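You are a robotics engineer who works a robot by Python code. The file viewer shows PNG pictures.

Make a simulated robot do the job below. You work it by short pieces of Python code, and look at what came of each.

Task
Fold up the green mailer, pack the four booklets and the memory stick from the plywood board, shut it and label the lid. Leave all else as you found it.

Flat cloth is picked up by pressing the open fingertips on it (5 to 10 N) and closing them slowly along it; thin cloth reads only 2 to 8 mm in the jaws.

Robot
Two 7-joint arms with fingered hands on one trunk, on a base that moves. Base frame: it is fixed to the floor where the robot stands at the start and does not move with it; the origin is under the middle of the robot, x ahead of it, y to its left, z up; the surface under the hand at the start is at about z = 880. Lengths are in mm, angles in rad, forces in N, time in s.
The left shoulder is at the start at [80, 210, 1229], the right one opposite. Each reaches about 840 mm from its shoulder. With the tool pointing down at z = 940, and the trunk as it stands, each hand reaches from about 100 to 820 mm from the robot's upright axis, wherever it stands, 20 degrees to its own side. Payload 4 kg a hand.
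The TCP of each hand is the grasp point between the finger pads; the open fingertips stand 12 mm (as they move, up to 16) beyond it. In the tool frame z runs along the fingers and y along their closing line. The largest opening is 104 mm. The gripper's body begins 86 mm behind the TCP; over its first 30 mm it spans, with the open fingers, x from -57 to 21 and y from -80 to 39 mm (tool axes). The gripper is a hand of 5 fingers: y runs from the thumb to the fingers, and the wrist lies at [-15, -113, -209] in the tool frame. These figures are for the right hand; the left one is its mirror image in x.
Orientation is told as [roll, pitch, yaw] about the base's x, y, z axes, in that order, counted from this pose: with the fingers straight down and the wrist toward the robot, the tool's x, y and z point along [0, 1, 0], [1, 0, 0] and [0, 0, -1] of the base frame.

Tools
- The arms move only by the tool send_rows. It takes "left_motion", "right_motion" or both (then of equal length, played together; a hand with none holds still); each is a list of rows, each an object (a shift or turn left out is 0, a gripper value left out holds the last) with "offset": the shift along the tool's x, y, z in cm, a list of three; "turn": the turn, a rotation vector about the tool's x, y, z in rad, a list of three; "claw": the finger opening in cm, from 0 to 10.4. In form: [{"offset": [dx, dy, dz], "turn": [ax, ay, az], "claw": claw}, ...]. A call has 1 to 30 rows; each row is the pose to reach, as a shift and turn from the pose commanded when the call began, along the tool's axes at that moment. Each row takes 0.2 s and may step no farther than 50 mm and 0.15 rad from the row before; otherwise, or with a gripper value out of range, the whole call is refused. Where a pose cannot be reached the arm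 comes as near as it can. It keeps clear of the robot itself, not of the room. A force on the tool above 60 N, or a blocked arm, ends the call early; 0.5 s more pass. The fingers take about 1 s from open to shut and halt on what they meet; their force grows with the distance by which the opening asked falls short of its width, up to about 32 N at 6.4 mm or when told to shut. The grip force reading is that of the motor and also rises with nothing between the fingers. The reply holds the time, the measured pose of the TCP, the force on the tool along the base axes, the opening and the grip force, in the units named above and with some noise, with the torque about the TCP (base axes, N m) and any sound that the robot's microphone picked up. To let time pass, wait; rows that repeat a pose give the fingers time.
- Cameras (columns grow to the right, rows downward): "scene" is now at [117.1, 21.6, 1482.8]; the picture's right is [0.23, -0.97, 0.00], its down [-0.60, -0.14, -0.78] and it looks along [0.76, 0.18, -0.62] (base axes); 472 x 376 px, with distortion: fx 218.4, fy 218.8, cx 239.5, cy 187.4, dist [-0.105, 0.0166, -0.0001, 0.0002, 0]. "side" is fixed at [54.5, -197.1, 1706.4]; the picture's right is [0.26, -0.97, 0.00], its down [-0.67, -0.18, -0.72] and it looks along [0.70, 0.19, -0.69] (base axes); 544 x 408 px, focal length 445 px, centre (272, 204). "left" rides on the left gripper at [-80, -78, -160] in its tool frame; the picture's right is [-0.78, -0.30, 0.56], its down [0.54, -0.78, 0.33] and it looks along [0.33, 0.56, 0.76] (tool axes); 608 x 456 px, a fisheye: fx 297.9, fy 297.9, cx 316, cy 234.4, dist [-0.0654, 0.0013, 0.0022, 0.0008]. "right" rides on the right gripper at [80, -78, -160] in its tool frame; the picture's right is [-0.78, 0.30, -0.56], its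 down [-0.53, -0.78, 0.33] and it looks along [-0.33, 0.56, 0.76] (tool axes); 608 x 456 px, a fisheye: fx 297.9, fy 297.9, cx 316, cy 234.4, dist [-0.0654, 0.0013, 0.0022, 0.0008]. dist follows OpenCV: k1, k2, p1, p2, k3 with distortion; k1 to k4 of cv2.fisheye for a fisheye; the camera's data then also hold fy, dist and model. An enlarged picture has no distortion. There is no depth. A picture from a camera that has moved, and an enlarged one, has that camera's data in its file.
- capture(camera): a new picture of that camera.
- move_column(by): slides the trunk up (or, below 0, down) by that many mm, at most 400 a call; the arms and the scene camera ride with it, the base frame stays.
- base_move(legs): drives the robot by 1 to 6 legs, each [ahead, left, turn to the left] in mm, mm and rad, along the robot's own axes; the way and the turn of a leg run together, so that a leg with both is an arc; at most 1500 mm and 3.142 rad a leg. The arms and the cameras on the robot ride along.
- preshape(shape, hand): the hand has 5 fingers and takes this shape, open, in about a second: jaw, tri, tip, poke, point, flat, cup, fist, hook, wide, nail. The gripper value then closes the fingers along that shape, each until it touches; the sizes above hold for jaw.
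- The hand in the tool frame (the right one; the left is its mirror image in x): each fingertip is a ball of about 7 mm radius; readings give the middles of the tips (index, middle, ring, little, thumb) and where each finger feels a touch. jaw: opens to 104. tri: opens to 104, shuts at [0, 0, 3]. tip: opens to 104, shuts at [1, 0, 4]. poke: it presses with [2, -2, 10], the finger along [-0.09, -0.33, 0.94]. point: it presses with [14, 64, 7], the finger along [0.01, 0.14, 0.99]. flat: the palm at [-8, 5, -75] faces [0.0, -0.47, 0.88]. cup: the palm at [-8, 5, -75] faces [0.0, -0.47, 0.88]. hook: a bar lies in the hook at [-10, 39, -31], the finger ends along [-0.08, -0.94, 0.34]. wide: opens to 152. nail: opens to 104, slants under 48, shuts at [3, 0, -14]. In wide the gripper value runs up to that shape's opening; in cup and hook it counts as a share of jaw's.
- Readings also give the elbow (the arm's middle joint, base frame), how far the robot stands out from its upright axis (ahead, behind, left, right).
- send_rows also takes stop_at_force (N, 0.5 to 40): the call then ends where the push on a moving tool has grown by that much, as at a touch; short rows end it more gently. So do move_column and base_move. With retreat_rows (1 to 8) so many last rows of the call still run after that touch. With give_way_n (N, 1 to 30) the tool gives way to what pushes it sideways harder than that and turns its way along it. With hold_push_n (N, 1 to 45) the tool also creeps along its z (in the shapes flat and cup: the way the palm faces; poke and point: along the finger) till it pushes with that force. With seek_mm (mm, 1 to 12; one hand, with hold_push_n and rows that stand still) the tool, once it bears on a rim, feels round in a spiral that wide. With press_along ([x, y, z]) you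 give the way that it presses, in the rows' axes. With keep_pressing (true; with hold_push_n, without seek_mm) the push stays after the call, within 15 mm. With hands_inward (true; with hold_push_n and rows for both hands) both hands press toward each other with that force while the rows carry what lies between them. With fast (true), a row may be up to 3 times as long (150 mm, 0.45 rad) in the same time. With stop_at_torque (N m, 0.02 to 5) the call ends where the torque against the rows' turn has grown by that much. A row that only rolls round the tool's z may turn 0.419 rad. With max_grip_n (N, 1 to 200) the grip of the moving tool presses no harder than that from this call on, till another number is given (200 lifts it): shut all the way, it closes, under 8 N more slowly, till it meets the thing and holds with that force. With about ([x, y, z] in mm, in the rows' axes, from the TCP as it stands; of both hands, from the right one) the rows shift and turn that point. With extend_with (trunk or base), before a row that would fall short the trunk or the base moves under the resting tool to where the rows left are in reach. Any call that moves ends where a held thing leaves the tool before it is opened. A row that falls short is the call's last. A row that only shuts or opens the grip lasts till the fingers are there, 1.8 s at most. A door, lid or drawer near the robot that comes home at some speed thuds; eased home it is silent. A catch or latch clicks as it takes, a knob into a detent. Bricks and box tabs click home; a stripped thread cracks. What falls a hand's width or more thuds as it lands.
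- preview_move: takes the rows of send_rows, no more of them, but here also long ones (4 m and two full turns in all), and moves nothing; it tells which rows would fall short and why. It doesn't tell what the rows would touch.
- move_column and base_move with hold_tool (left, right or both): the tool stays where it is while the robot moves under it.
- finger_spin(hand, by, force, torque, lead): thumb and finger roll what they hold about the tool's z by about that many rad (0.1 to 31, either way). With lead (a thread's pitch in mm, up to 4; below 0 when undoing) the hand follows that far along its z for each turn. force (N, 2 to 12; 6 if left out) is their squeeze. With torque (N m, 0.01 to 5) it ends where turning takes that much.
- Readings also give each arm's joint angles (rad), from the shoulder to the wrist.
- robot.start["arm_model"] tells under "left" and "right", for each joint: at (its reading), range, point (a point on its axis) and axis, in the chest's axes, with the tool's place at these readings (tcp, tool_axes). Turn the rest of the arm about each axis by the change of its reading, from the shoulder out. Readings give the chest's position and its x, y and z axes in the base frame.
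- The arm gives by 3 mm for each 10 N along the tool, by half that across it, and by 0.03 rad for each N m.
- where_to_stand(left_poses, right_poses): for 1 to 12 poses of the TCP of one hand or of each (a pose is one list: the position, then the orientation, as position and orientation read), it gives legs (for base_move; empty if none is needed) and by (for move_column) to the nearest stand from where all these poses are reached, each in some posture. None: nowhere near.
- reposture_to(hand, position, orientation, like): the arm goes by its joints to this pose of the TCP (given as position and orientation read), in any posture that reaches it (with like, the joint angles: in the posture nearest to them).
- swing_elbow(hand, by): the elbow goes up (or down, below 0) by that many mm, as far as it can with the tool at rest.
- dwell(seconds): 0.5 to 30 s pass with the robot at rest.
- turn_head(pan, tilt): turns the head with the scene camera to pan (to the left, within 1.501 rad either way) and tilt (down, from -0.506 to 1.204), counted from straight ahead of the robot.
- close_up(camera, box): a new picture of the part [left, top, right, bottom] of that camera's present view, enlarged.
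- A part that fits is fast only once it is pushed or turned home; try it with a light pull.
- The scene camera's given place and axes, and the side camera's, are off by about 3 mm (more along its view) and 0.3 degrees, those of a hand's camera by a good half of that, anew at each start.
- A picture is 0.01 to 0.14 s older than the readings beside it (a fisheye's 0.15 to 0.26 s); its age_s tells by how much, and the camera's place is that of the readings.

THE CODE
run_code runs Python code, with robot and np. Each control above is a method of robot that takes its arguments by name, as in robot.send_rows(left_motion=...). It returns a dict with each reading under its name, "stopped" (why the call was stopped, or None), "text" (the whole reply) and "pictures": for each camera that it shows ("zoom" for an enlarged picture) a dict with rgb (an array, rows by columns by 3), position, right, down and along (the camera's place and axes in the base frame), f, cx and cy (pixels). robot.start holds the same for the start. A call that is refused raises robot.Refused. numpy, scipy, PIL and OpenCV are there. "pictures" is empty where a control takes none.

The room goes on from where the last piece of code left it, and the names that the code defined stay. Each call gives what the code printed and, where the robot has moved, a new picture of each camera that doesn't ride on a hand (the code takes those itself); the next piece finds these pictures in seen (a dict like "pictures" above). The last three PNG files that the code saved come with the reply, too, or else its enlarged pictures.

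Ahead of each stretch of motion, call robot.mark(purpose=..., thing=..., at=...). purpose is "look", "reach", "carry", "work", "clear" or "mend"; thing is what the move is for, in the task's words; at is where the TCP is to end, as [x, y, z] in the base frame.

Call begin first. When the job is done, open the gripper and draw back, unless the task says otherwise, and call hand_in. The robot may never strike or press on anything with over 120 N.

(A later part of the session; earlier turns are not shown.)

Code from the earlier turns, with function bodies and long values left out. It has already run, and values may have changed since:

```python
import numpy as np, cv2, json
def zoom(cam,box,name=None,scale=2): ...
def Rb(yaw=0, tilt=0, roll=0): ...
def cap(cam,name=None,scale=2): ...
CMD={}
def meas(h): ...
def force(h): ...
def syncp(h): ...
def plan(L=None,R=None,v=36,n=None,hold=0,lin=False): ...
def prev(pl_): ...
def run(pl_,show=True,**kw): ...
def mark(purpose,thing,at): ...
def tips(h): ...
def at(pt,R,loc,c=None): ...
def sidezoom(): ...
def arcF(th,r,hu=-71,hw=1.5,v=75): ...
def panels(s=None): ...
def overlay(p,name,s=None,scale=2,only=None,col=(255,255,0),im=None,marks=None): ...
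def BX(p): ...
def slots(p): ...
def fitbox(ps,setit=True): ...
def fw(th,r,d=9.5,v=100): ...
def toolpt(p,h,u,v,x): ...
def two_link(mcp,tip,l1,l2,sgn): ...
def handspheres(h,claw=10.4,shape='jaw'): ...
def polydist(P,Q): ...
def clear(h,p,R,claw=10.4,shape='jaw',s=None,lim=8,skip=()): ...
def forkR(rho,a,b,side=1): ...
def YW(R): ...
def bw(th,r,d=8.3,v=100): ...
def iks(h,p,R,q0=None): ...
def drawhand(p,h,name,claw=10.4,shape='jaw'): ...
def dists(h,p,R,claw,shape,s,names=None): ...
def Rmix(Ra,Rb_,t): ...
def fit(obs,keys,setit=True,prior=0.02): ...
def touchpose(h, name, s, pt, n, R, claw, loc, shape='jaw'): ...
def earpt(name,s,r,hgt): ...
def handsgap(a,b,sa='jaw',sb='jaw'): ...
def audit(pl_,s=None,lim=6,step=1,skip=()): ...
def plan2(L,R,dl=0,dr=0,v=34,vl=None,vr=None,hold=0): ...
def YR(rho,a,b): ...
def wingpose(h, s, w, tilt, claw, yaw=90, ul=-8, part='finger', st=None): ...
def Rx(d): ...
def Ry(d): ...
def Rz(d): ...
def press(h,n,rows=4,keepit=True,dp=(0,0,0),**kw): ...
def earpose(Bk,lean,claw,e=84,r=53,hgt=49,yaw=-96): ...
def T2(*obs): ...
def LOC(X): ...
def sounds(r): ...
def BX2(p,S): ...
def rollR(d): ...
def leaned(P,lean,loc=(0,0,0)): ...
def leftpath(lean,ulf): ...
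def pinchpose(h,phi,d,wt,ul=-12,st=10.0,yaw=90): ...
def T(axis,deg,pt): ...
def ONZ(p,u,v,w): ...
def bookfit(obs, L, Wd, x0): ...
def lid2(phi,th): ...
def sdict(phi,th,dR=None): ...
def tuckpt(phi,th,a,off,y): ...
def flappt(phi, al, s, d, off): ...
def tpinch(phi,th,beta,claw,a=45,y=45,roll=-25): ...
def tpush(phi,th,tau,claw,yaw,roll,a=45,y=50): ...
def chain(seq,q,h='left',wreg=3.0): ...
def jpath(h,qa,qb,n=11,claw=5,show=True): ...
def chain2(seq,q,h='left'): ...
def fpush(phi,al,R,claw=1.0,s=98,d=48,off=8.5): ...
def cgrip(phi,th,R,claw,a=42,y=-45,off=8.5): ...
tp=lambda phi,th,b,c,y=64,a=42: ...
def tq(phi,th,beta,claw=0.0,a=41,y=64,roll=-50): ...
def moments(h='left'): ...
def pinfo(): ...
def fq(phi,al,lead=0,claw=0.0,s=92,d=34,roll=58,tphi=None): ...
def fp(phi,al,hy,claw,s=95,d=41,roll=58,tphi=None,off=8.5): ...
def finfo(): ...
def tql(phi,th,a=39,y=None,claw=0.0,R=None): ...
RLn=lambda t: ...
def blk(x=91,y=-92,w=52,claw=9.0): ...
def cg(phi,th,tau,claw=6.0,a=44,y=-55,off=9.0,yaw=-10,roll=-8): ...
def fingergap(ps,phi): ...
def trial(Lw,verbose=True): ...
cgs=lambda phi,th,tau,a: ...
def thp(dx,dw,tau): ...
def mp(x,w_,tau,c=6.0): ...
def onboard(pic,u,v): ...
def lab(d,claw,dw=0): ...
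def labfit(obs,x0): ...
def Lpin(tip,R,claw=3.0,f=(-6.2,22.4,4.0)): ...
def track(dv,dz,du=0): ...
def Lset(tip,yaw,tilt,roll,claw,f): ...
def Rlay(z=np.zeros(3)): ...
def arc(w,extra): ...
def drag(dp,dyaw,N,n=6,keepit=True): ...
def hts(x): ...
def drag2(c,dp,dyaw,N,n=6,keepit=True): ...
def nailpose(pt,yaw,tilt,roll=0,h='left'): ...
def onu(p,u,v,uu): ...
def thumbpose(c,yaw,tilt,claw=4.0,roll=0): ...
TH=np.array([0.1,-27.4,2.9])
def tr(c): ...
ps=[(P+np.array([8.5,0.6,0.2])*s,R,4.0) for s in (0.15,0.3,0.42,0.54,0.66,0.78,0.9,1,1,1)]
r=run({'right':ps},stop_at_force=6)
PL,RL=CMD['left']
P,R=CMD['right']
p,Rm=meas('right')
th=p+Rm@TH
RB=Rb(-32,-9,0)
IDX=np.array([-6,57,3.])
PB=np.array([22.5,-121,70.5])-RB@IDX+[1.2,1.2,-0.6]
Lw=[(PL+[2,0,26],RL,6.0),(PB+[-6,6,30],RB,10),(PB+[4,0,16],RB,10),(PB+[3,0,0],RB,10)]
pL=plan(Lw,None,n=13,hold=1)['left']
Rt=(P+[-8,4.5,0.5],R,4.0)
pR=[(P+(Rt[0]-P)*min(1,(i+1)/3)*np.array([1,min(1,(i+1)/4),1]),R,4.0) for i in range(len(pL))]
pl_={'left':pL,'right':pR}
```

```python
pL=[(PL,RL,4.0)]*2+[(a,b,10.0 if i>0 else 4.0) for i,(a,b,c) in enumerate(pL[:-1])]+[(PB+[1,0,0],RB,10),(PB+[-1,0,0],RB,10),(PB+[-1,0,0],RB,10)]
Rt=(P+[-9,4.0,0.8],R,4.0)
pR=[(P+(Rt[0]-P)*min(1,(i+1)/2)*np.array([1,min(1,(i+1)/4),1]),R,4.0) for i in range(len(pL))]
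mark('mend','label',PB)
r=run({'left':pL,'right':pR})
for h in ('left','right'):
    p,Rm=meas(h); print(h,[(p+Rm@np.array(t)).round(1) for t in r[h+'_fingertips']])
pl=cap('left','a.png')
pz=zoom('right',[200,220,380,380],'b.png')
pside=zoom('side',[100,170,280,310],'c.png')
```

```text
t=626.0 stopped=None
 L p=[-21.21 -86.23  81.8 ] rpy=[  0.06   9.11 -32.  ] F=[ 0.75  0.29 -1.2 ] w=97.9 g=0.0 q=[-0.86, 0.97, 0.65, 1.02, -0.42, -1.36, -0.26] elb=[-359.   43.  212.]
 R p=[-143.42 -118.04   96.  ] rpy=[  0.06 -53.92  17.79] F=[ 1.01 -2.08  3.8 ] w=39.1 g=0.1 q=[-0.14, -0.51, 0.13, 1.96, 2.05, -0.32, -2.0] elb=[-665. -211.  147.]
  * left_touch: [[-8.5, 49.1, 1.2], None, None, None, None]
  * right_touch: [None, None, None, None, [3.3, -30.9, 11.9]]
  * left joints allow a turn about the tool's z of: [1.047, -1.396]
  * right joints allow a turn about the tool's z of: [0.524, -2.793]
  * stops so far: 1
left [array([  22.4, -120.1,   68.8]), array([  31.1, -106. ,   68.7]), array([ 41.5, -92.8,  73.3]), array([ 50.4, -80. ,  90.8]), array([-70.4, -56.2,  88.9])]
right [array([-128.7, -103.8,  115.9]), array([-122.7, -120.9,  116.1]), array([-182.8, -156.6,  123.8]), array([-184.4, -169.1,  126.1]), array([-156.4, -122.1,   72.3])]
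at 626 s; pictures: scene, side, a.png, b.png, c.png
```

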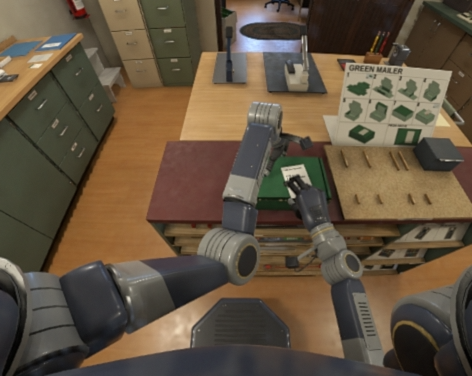

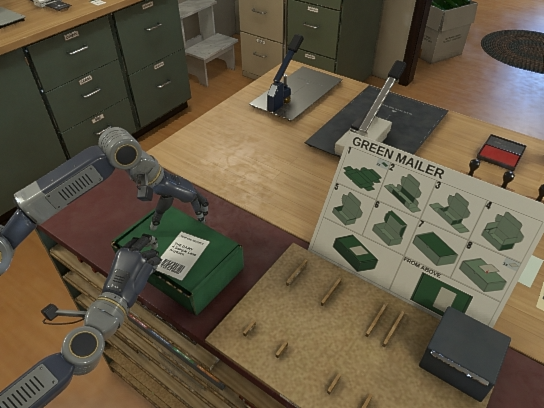

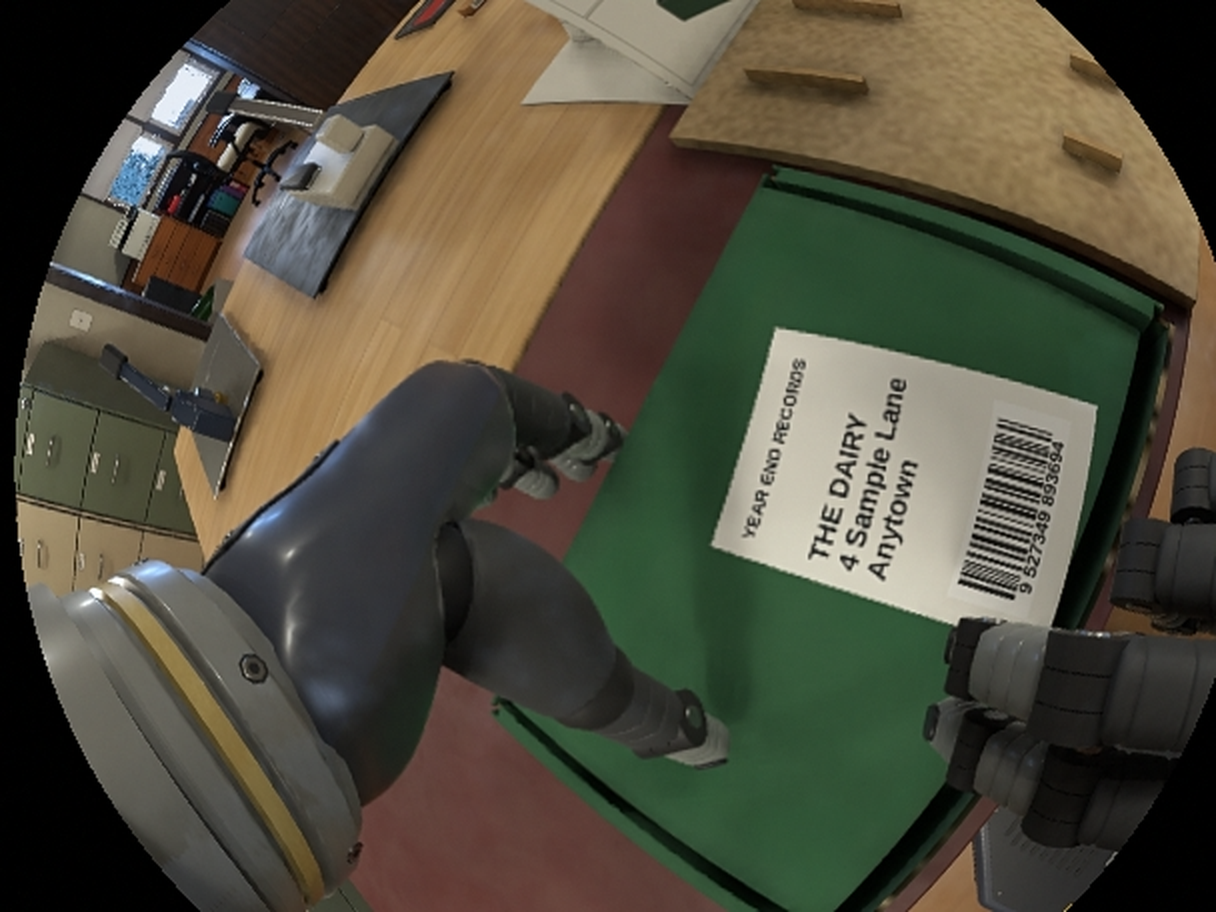

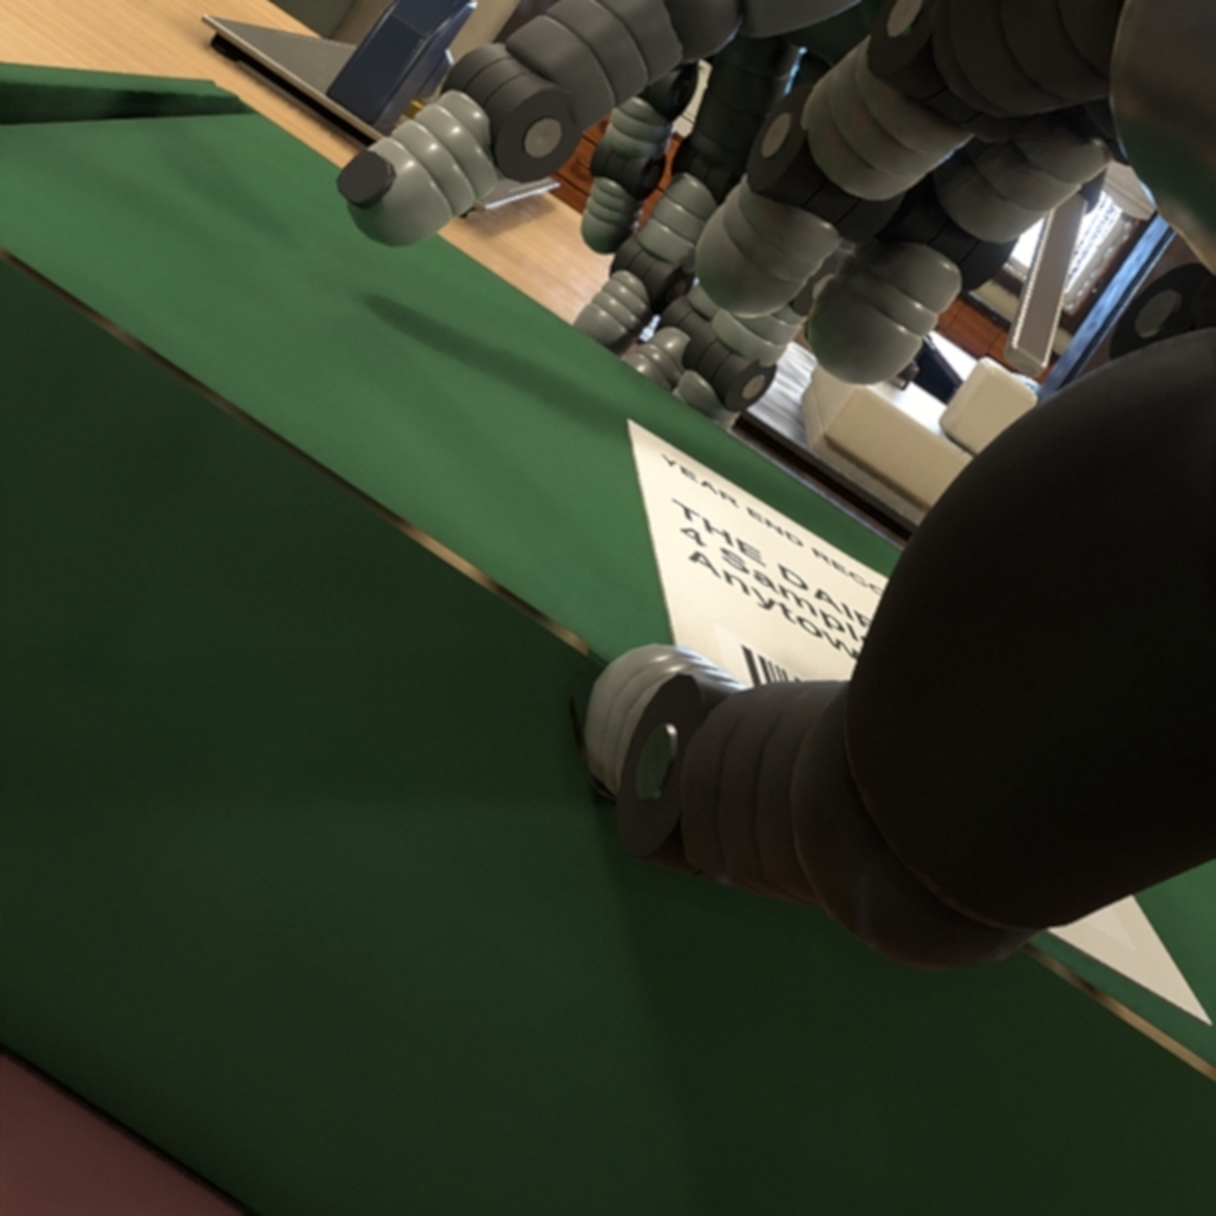

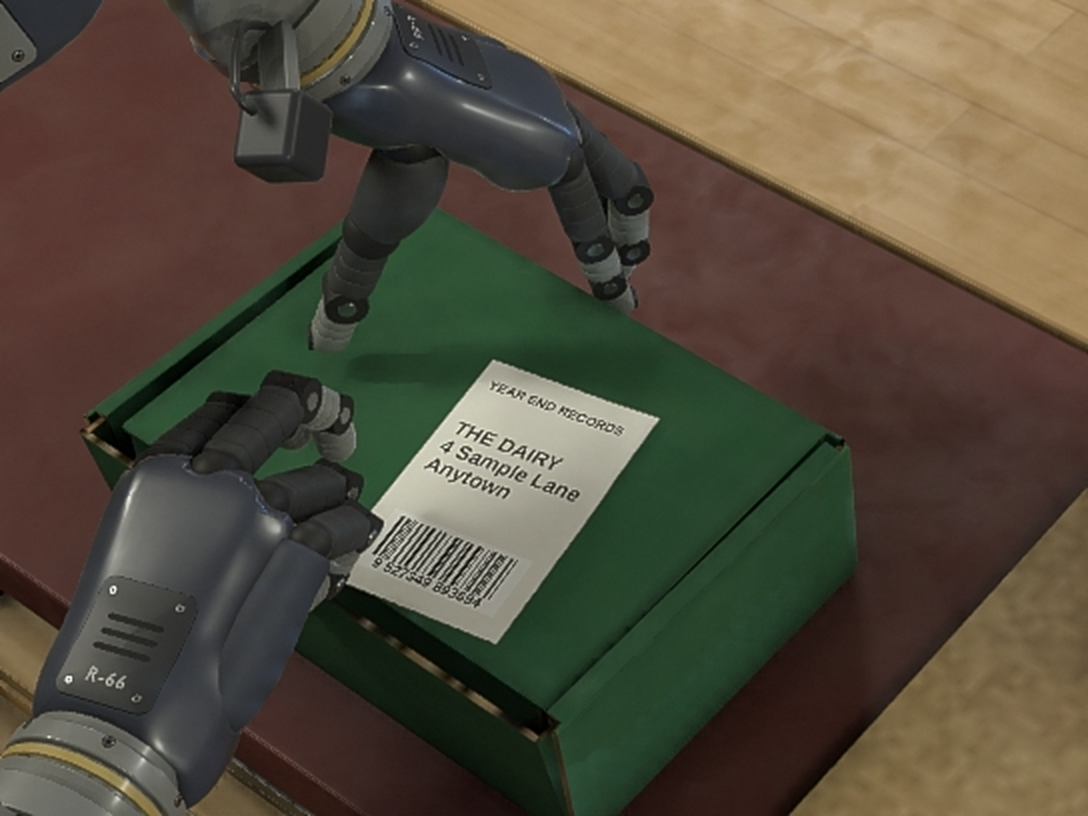

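```python
P,R=CMD['right']
ps=[(P+np.array([13,1.2,0])*s+[0,0,0.7],R,4.0) for s in (0.15,0.3,0.42,0.54,0.66,0.78,0.9,1,1,1)]
mark('mend','label',ps[-1][0])
r=run({'right':ps},stop_at_force=7)
p,Rm=meas('right'); print('thumb',p+Rm@np.array(r['right_fingertips'][4]),[p+Rm@np.array(t) for t in r.get('right_touch',[]) if t is not None])
pz=zoom('right',[230,270,350,380],'a.png')
pside=zoom('side',[100,170,280,310],'b.png')
```

```text
t=628.3 stopped=stopped in row 9 (right hand): the force on the tool changed by as much as was asked; the commanded pose now lies on the row's line, as far along as the tool got
 L p=[-22.03 -86.33  82.8 ] rpy=[  0.06   9.11 -32.  ] F=[ 0.74 -0.25  0.6 ] w=102.1 g=0.1 q=[-0.86, 0.97, 0.65, 1.02, -0.42, -1.36, -0.26] elb=[-358.   43.  216.]
 R p=[-134.89 -115.73   97.1 ] rpy=[  0.4  -53.34  17.5 ] F=[-1.4  -0.54  1.7 ] w=40.2 g=0.0 q=[-0.19, -0.48, 0.16, 1.95, 2.0, -0.28, -1.93] elb=[-653. -218.  141.]
  * left_touch: [[-9.5, 49.9, 0.4], None, None, None, None]
  * right_touch: [None, None, None, None, [0.0, -32.5, 7.0]]
  * right joints allow a turn about the tool's z of: [0.524, -2.793]
  * stops so far: 1
  * stopped in row 9 (right hand): the force on the tool changed by as much as was asked; the commanded pose now lies on the row's line, as far along as the tool got
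thumb [-149.88 -119.49   72.19] [array([-148.05, -119.83,   66.85])]
at 628 s; pictures: scene, side, a.png, b.png
```

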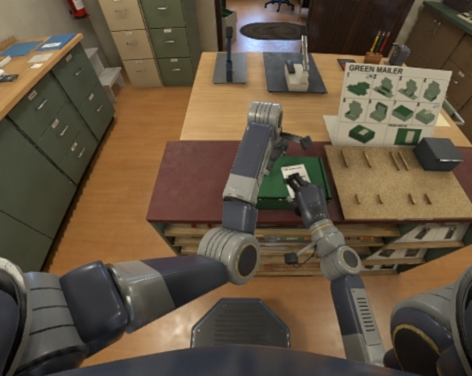

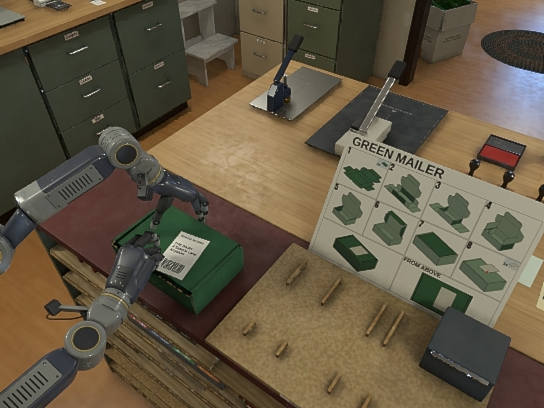

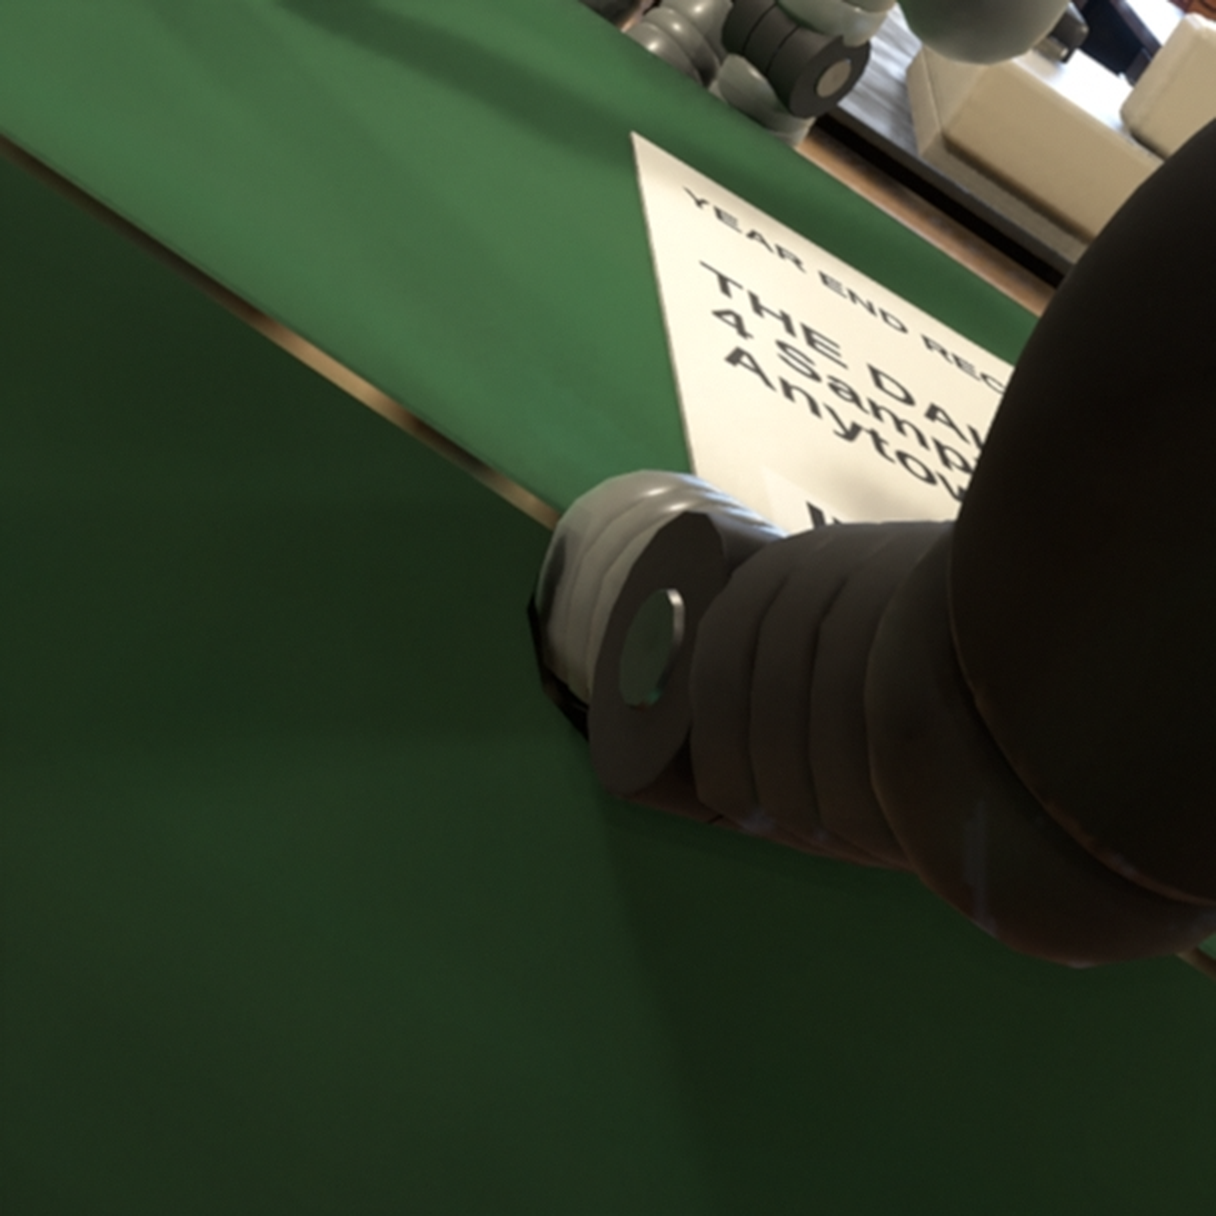

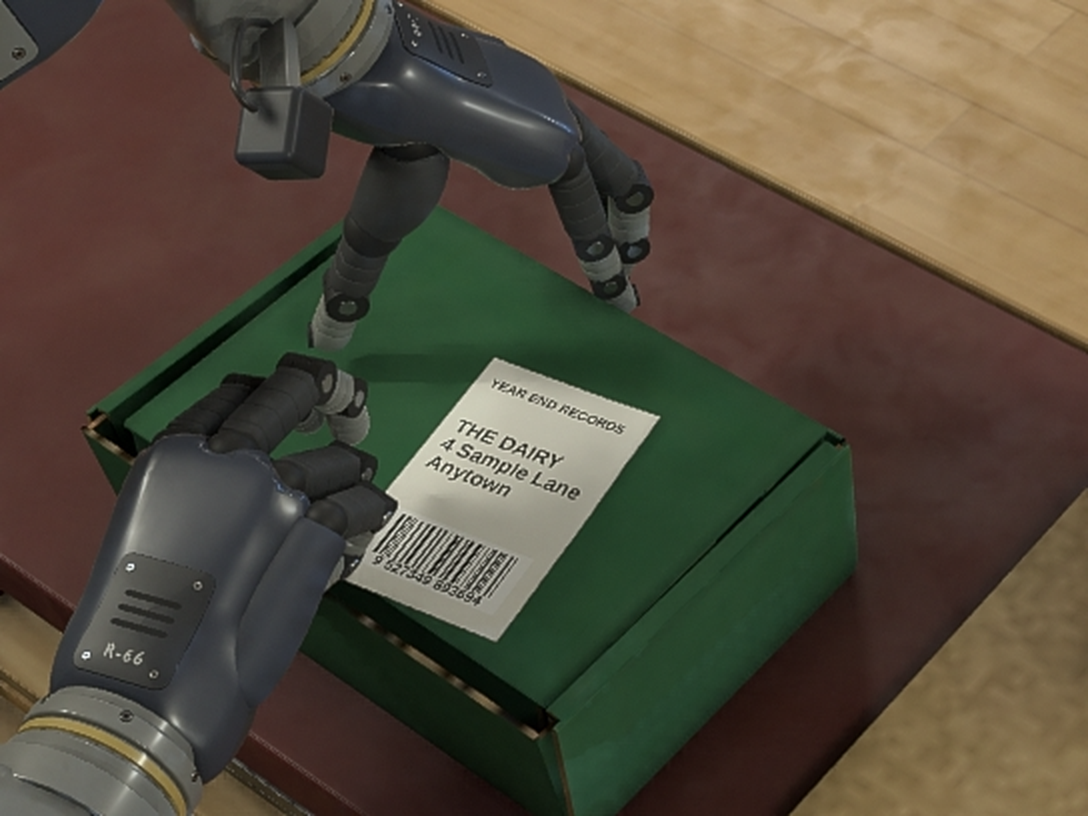

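```python
P,R=CMD['right']; print(P,meas('right')[0])
ps=[(P+np.array(d),R,4.0) for d in ([2.5,0.3,0],[5,0.6,0.3],[6,0.7,2],[6.3,0.7,5],[6.3,0.7,8],[6.3,0.7,11],[6.3,0.7,13],[6.3,0.7,13],[6.3,0.7,13])]
mark('mend','label',ps[-1][0])
r=run({'right':ps})
p,Rm=meas('right'); print('thumb',p+Rm@np.array(r['right_fingertips'][4]),[p+Rm@np.array(t) for t in r.get('right_touch',[]) if t is not None])
pz=zoom('right',[200,220,380,380],'a.png')
pside=zoom('side',[100,170,280,310],'b.png')
```

```text
[-132.13 -115.08   96.8 ] [-134.89 -115.73   97.1 ]
t=630.5 stopped=None
 L p=[-20.34 -86.54  83.9 ] rpy=[  0.11   9.11 -31.65] F=[ 4.37  0.61 -0.4 ] w=102.4 g=0.0 q=[-0.86, 0.97, 0.65, 1.01, -0.42, -1.36, -0.25] elb=[-358.   43.  216.]
 R p=[-129.85 -115.18  109.1 ] rpy=[  0.57 -53.17  17.39] F=[-6.7  -0.96  0.1 ] w=39.2 g=0.0 q=[-0.3, -0.47, 0.23, 1.98, 1.89, -0.22, -1.79] elb=[-648. -230.  136.]
  * left_mean force: [4.45, -1.54, -0.41]
  * left_touch: [[-8.1, 55.1, 0.5], None, None, None, None]
  * right_mean force: [-5.58, 2.02, -0.8]
  * right_touch: [None, None, None, None, [-5.5, -30.3, 10.6]]
  * right joints allow a turn about the tool's z of: [0.524, -5.236]
  * stops so far: 1
thumb [-143.63 -119.57   84.95] [array([-137.43, -123.21,   78.46])]
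at 630 s; pictures: scene, side, a.png, b.png
```

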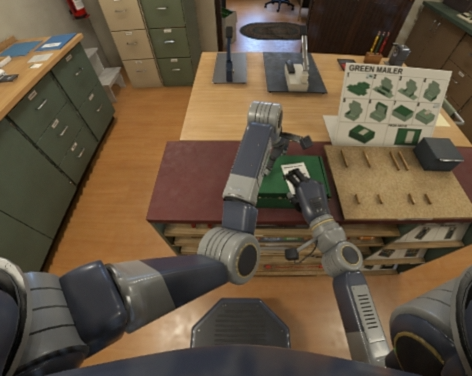

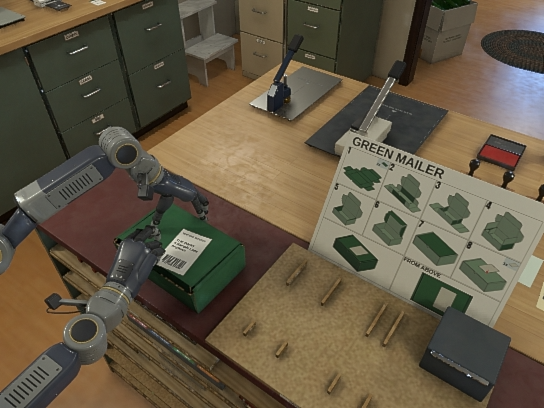

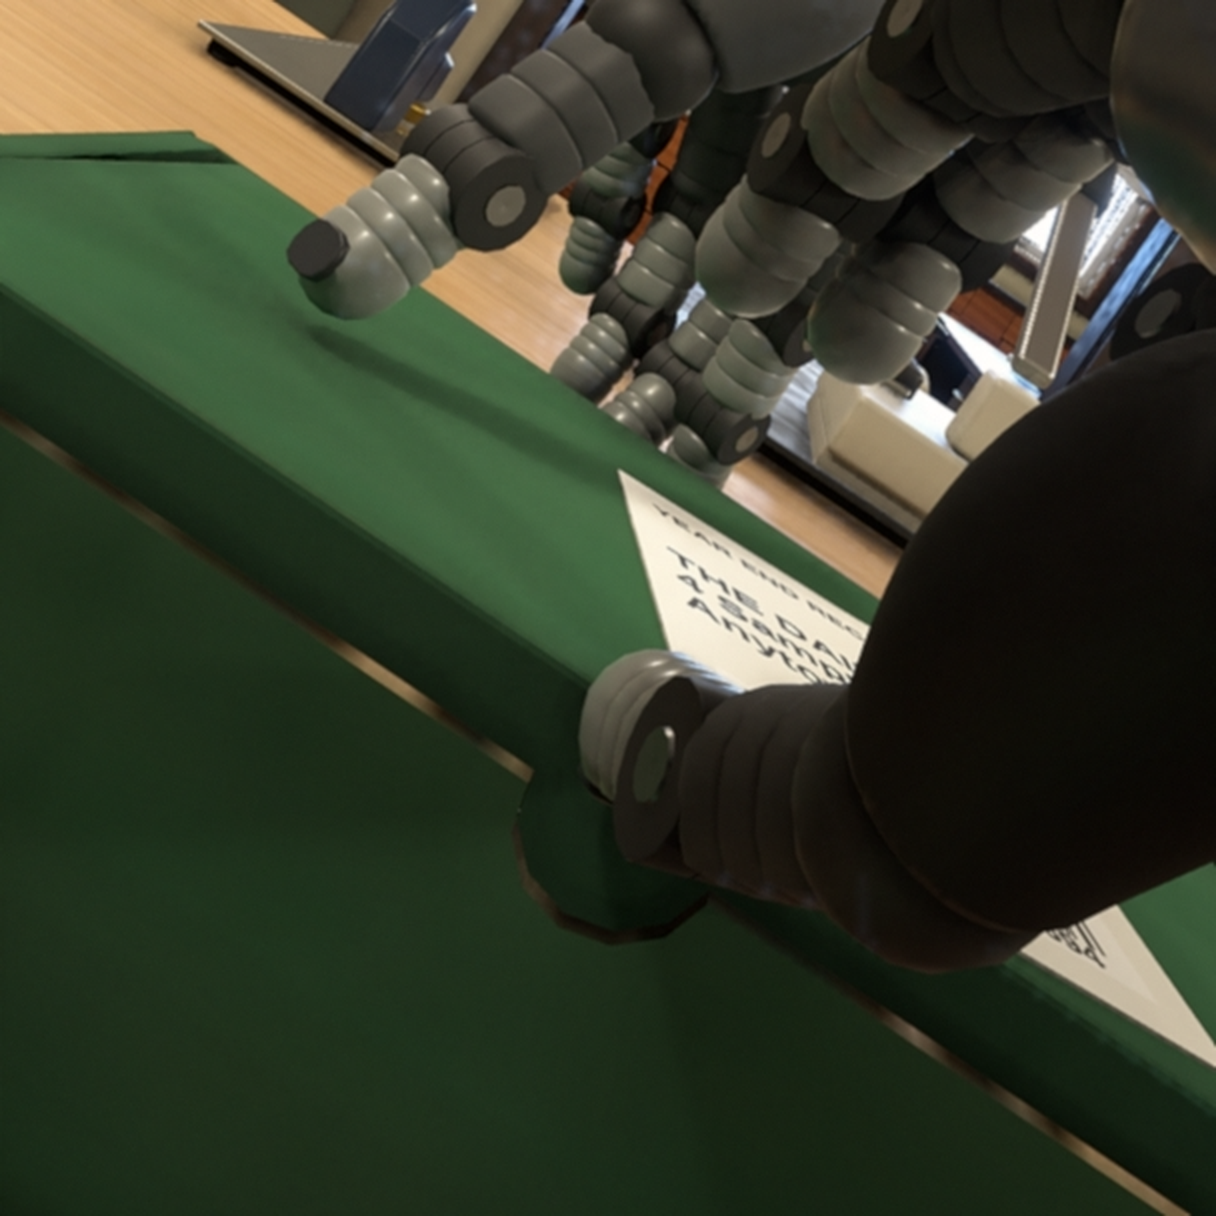

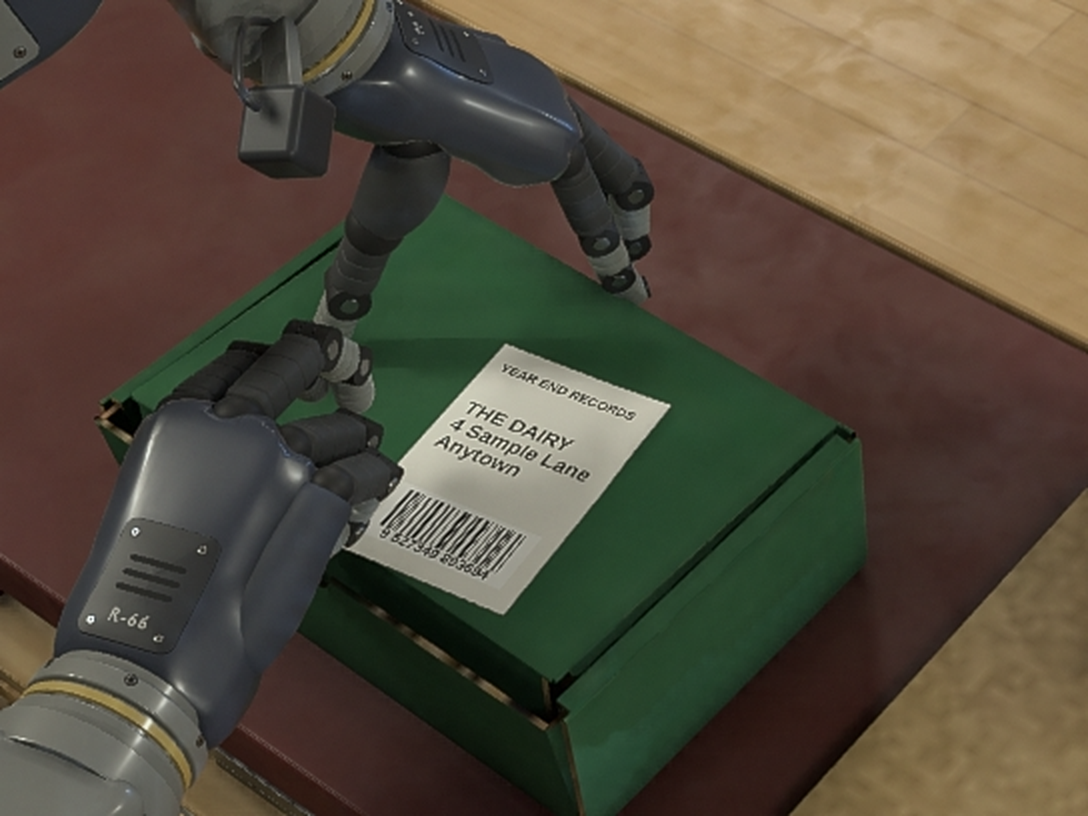

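```python
P,R=CMD['right']
ps=[(P+np.array(d),R,4.0) for d in ([-4,-0.5,0],[-10,-2,0],[-17,-4,-1],[-21,-5.5,-5],[-22,-6,-9],[-22,-6,-10],[-22,-6,-10])]
mark('mend','label',ps[-1][0])
r=run({'right':ps})
p,Rm=meas('right'); print('thumb',p+Rm@np.array(r['right_fingertips'][4]),[p+Rm@np.array(t) for t in r.get('right_touch',[]) if t is not None])
pz=zoom('right',[230,270,350,380],'a.png')
pside=zoom('side',[100,170,280,310],'b.png')
pl=cap('left','c.png')
```

```text
t=632.4 stopped=None
 L p=[-21.64 -86.5   82.6 ] rpy=[  0.     9.28 -32.06] F=[-0.3  -0.33 -0.1 ] w=100.0 g=0.1 q=[-0.86, 0.97, 0.65, 1.01, -0.42, -1.36, -0.26] elb=[-358.   43.  216.]
 R p=[-147.49 -120.56  100.4 ] rpy=[  0.46 -53.57  17.5 ] F=[0.62 0.34 0.3 ] w=39.8 g=0.0 q=[-0.13, -0.53, 0.14, 1.99, 2.02, -0.33, -1.96] elb=[-668. -208.  147.]
  * right joints allow a turn about the tool's z of: [0.524, -2.967]
  * stops so far: 1
thumb [-161.1  -124.94   76.15] []
at 632 s; pictures: scene, side, a.png, b.png, c.png
```

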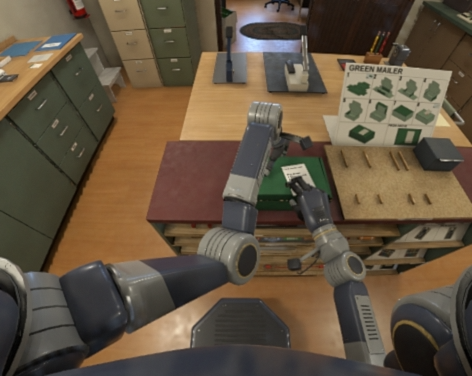

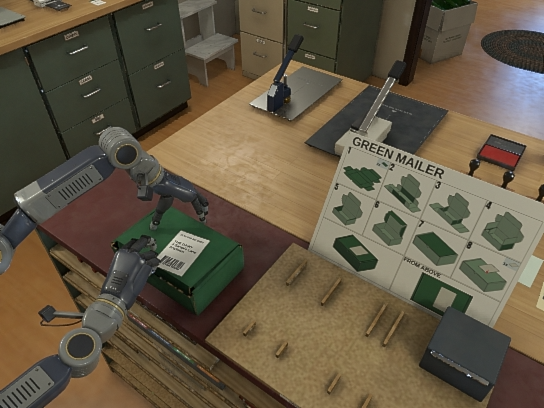

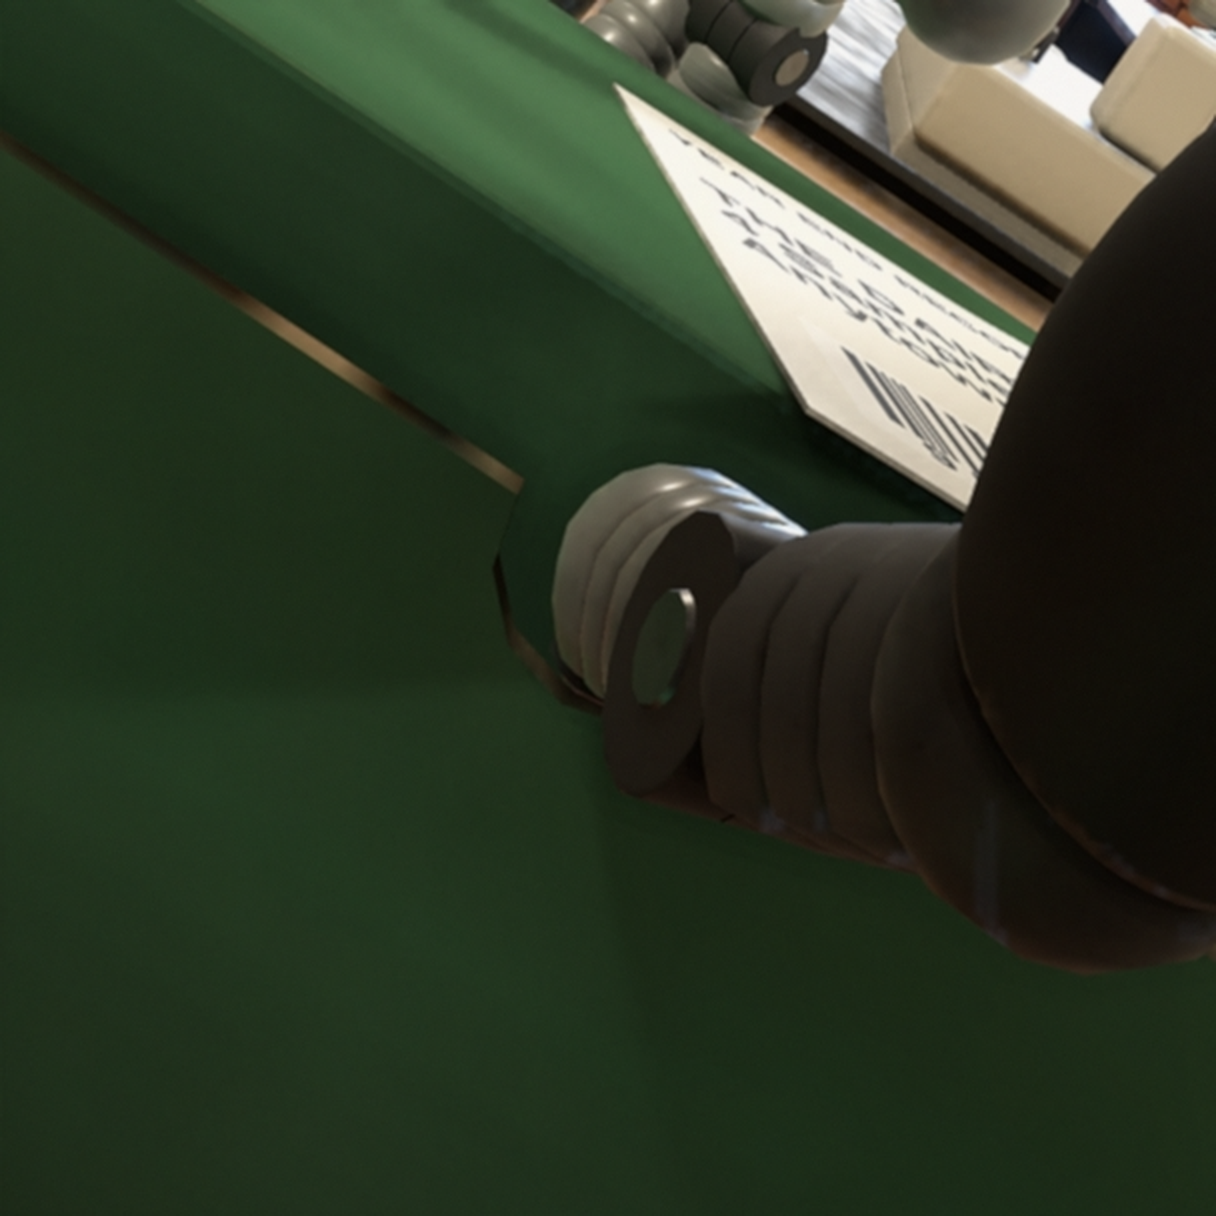

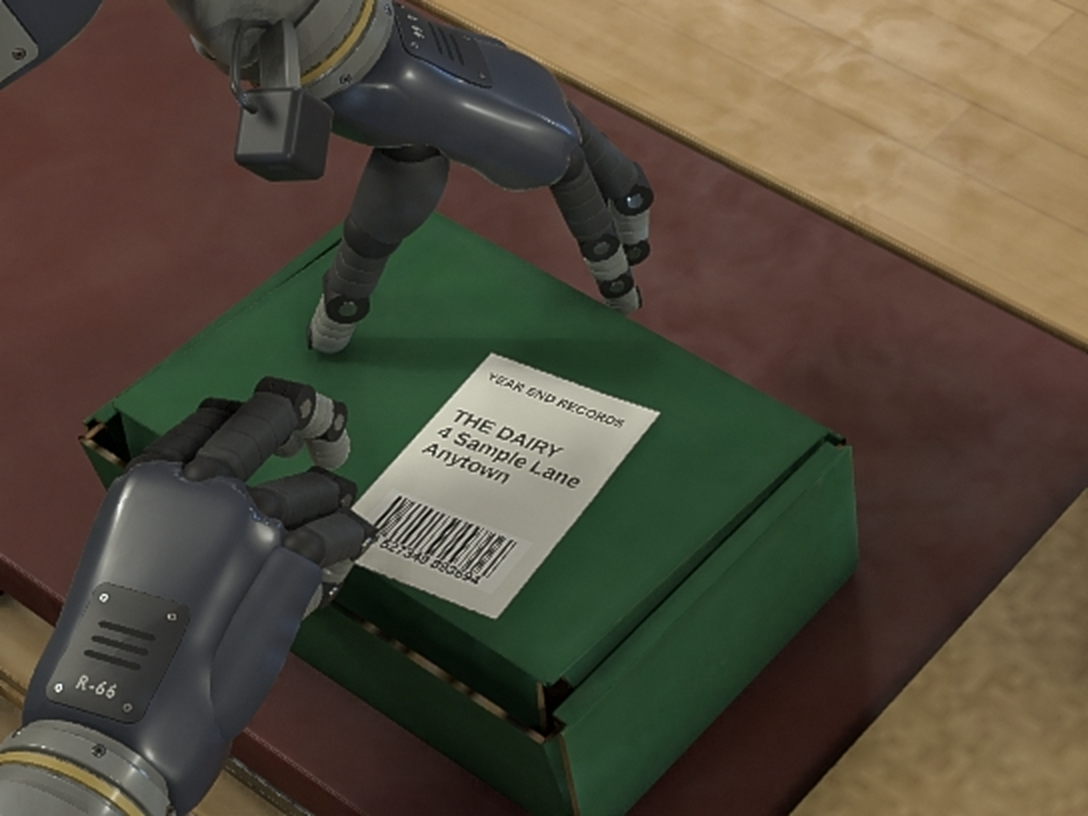

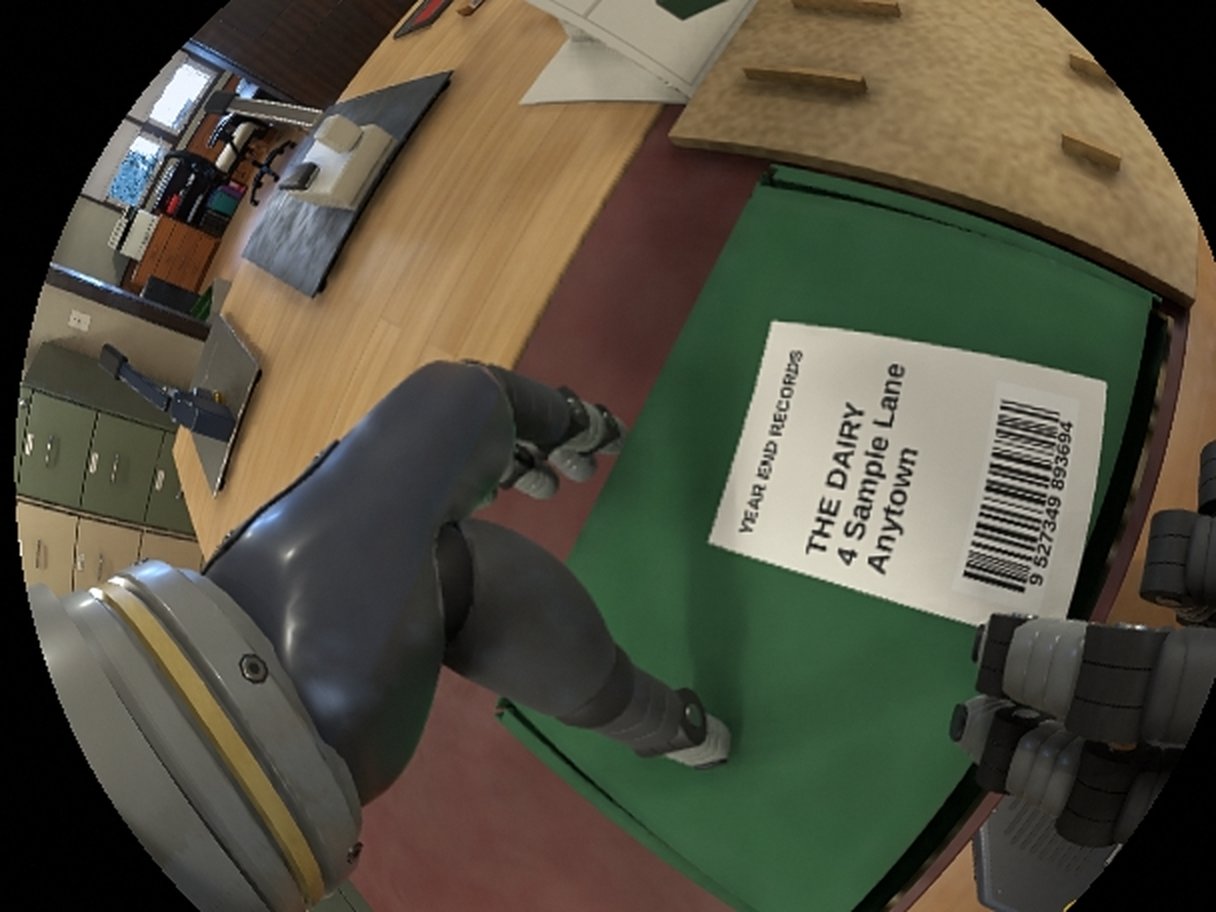

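```python
for uu in (-146,-147.5,-149): print(onu(pz,806,410,uu))
print('NR',T2((pl,1107,381),(pside,497,618)),'FR',T2((pl,773,322),(pside,660,412)),'FL',T2((pl,709,541),(pside,491,353),(pz,613,83)))
print('notch',[onu(pz,a,b,-157.5).round(1) for a,b in ((518,493),(493,568),(506,642),(562,704))])
p,Rm=meas('left'); print([(p+Rm@np.array(t)).round(1) for t in r['left_fingertips']])
print(CMD['right'][0]-meas('right')[0])
```

```text
[-146.   -129.83   86.63]
[-147.5  -129.59   87.  ]
[-149.   -129.34   87.36]
NR (array([-133.45, -204.16,   86.9 ]), [1.2, 1.2]) FR (array([ -22.72, -181.13,   80.8 ]), [1.4, 1.4]) FL (array([ -37.29, -107.14,   79.3 ]), [2.1, 2.1, 0.7])
notch [array([-157.5, -114.7,   73.4]), array([-157.5, -116.2,   68.1]), array([-157.5, -119.9,   64.3]), array([-157.5, -125.6,   62.9])]
[array([  21.9, -121.2,   69.8]), array([  30.6, -106.3,   69.3]), array([ 41.1, -93.1,  74. ]), array([ 50. , -80.4,  91.3]), array([-70.8, -56.4,  89.9])]
[-0.34  0.18 -0.6 ]
at 632 s; pictures: none, as the robot has not moved
```

```python
P,R=CMD['right']; p,Rm=meas('right'); th=p+Rm@TH; PL,RL=CMD['left']
cs=((-157,-126,76.8),(-153,-127.2,77.8),(-151,-128.8,79.8),(-150,-130,82.5),(-149.3,-130.5,85.5),(-148.7,-130.7,88.5),(-148.2,-130.8,91),(-148.2,-130.8,91),(-148.2,-130.8,91))
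dl=(0,0,0,-0.5,-1.2,-2,-2.5,-2.5,-2.5)
pl_={'right':[tr(c) for c in cs],'left':[(PL+[0,0,d],RL,10.0) for d in dl]}
mark('mend','label',pl_['right'][-1][0])
r=run(pl_)
p,Rm=meas('right'); print('thumb',p+Rm@np.array(r['right_fingertips'][4]),[p+Rm@np.array(t) for t in r.get('right_touch',[]) if t is not None])
print([l for l in r['text'].split('\n') if 'sound' in l])
pz=zoom('right',[200,220,380,380],'a.png')
pside=zoom('side',[100,170,280,310],'b.png')
```

```text
t=634.6 stopped=None
 L p=[-21.44 -86.74  81.7 ] rpy=[  0.06   9.28 -32.06] F=[ 0.52 -0.23  1.8 ] w=98.6 g=0.1 q=[-0.86, 0.97, 0.65, 1.01, -0.42, -1.36, -0.26] elb=[-356.   43.  216.]
 R p=[-135.95 -128.02  114.4 ] rpy=[  0.46 -53.57  17.5 ] F=[-1.88 -0.4  -0.8 ] w=40.2 g=0.0 q=[-0.3, -0.5, 0.28, 2.01, 1.91, -0.26, -1.78] elb=[-657. -234.  141.]
  * left_mean force: [-0.08, -0.2, 1.68]
  * left_touch: [None, None, None, None, [-0.9, -57.1, 9.4]]
  * right_mean force: [-1.59, 0.65, -1.44]
  * right_touch: [None, None, None, None, [-2.7, -22.1, 3.6]]
  * left joints allow a turn about the tool's z of: [1.047, -1.396]
  * right joints allow a turn about the tool's z of: [0.698, -5.236]
  * stops so far: 1
thumb [-149.56 -132.4    90.15] [array([-144.88, -133.64,   94.47])]
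[]
at 635 s; pictures: scene, side, a.png, b.png
```

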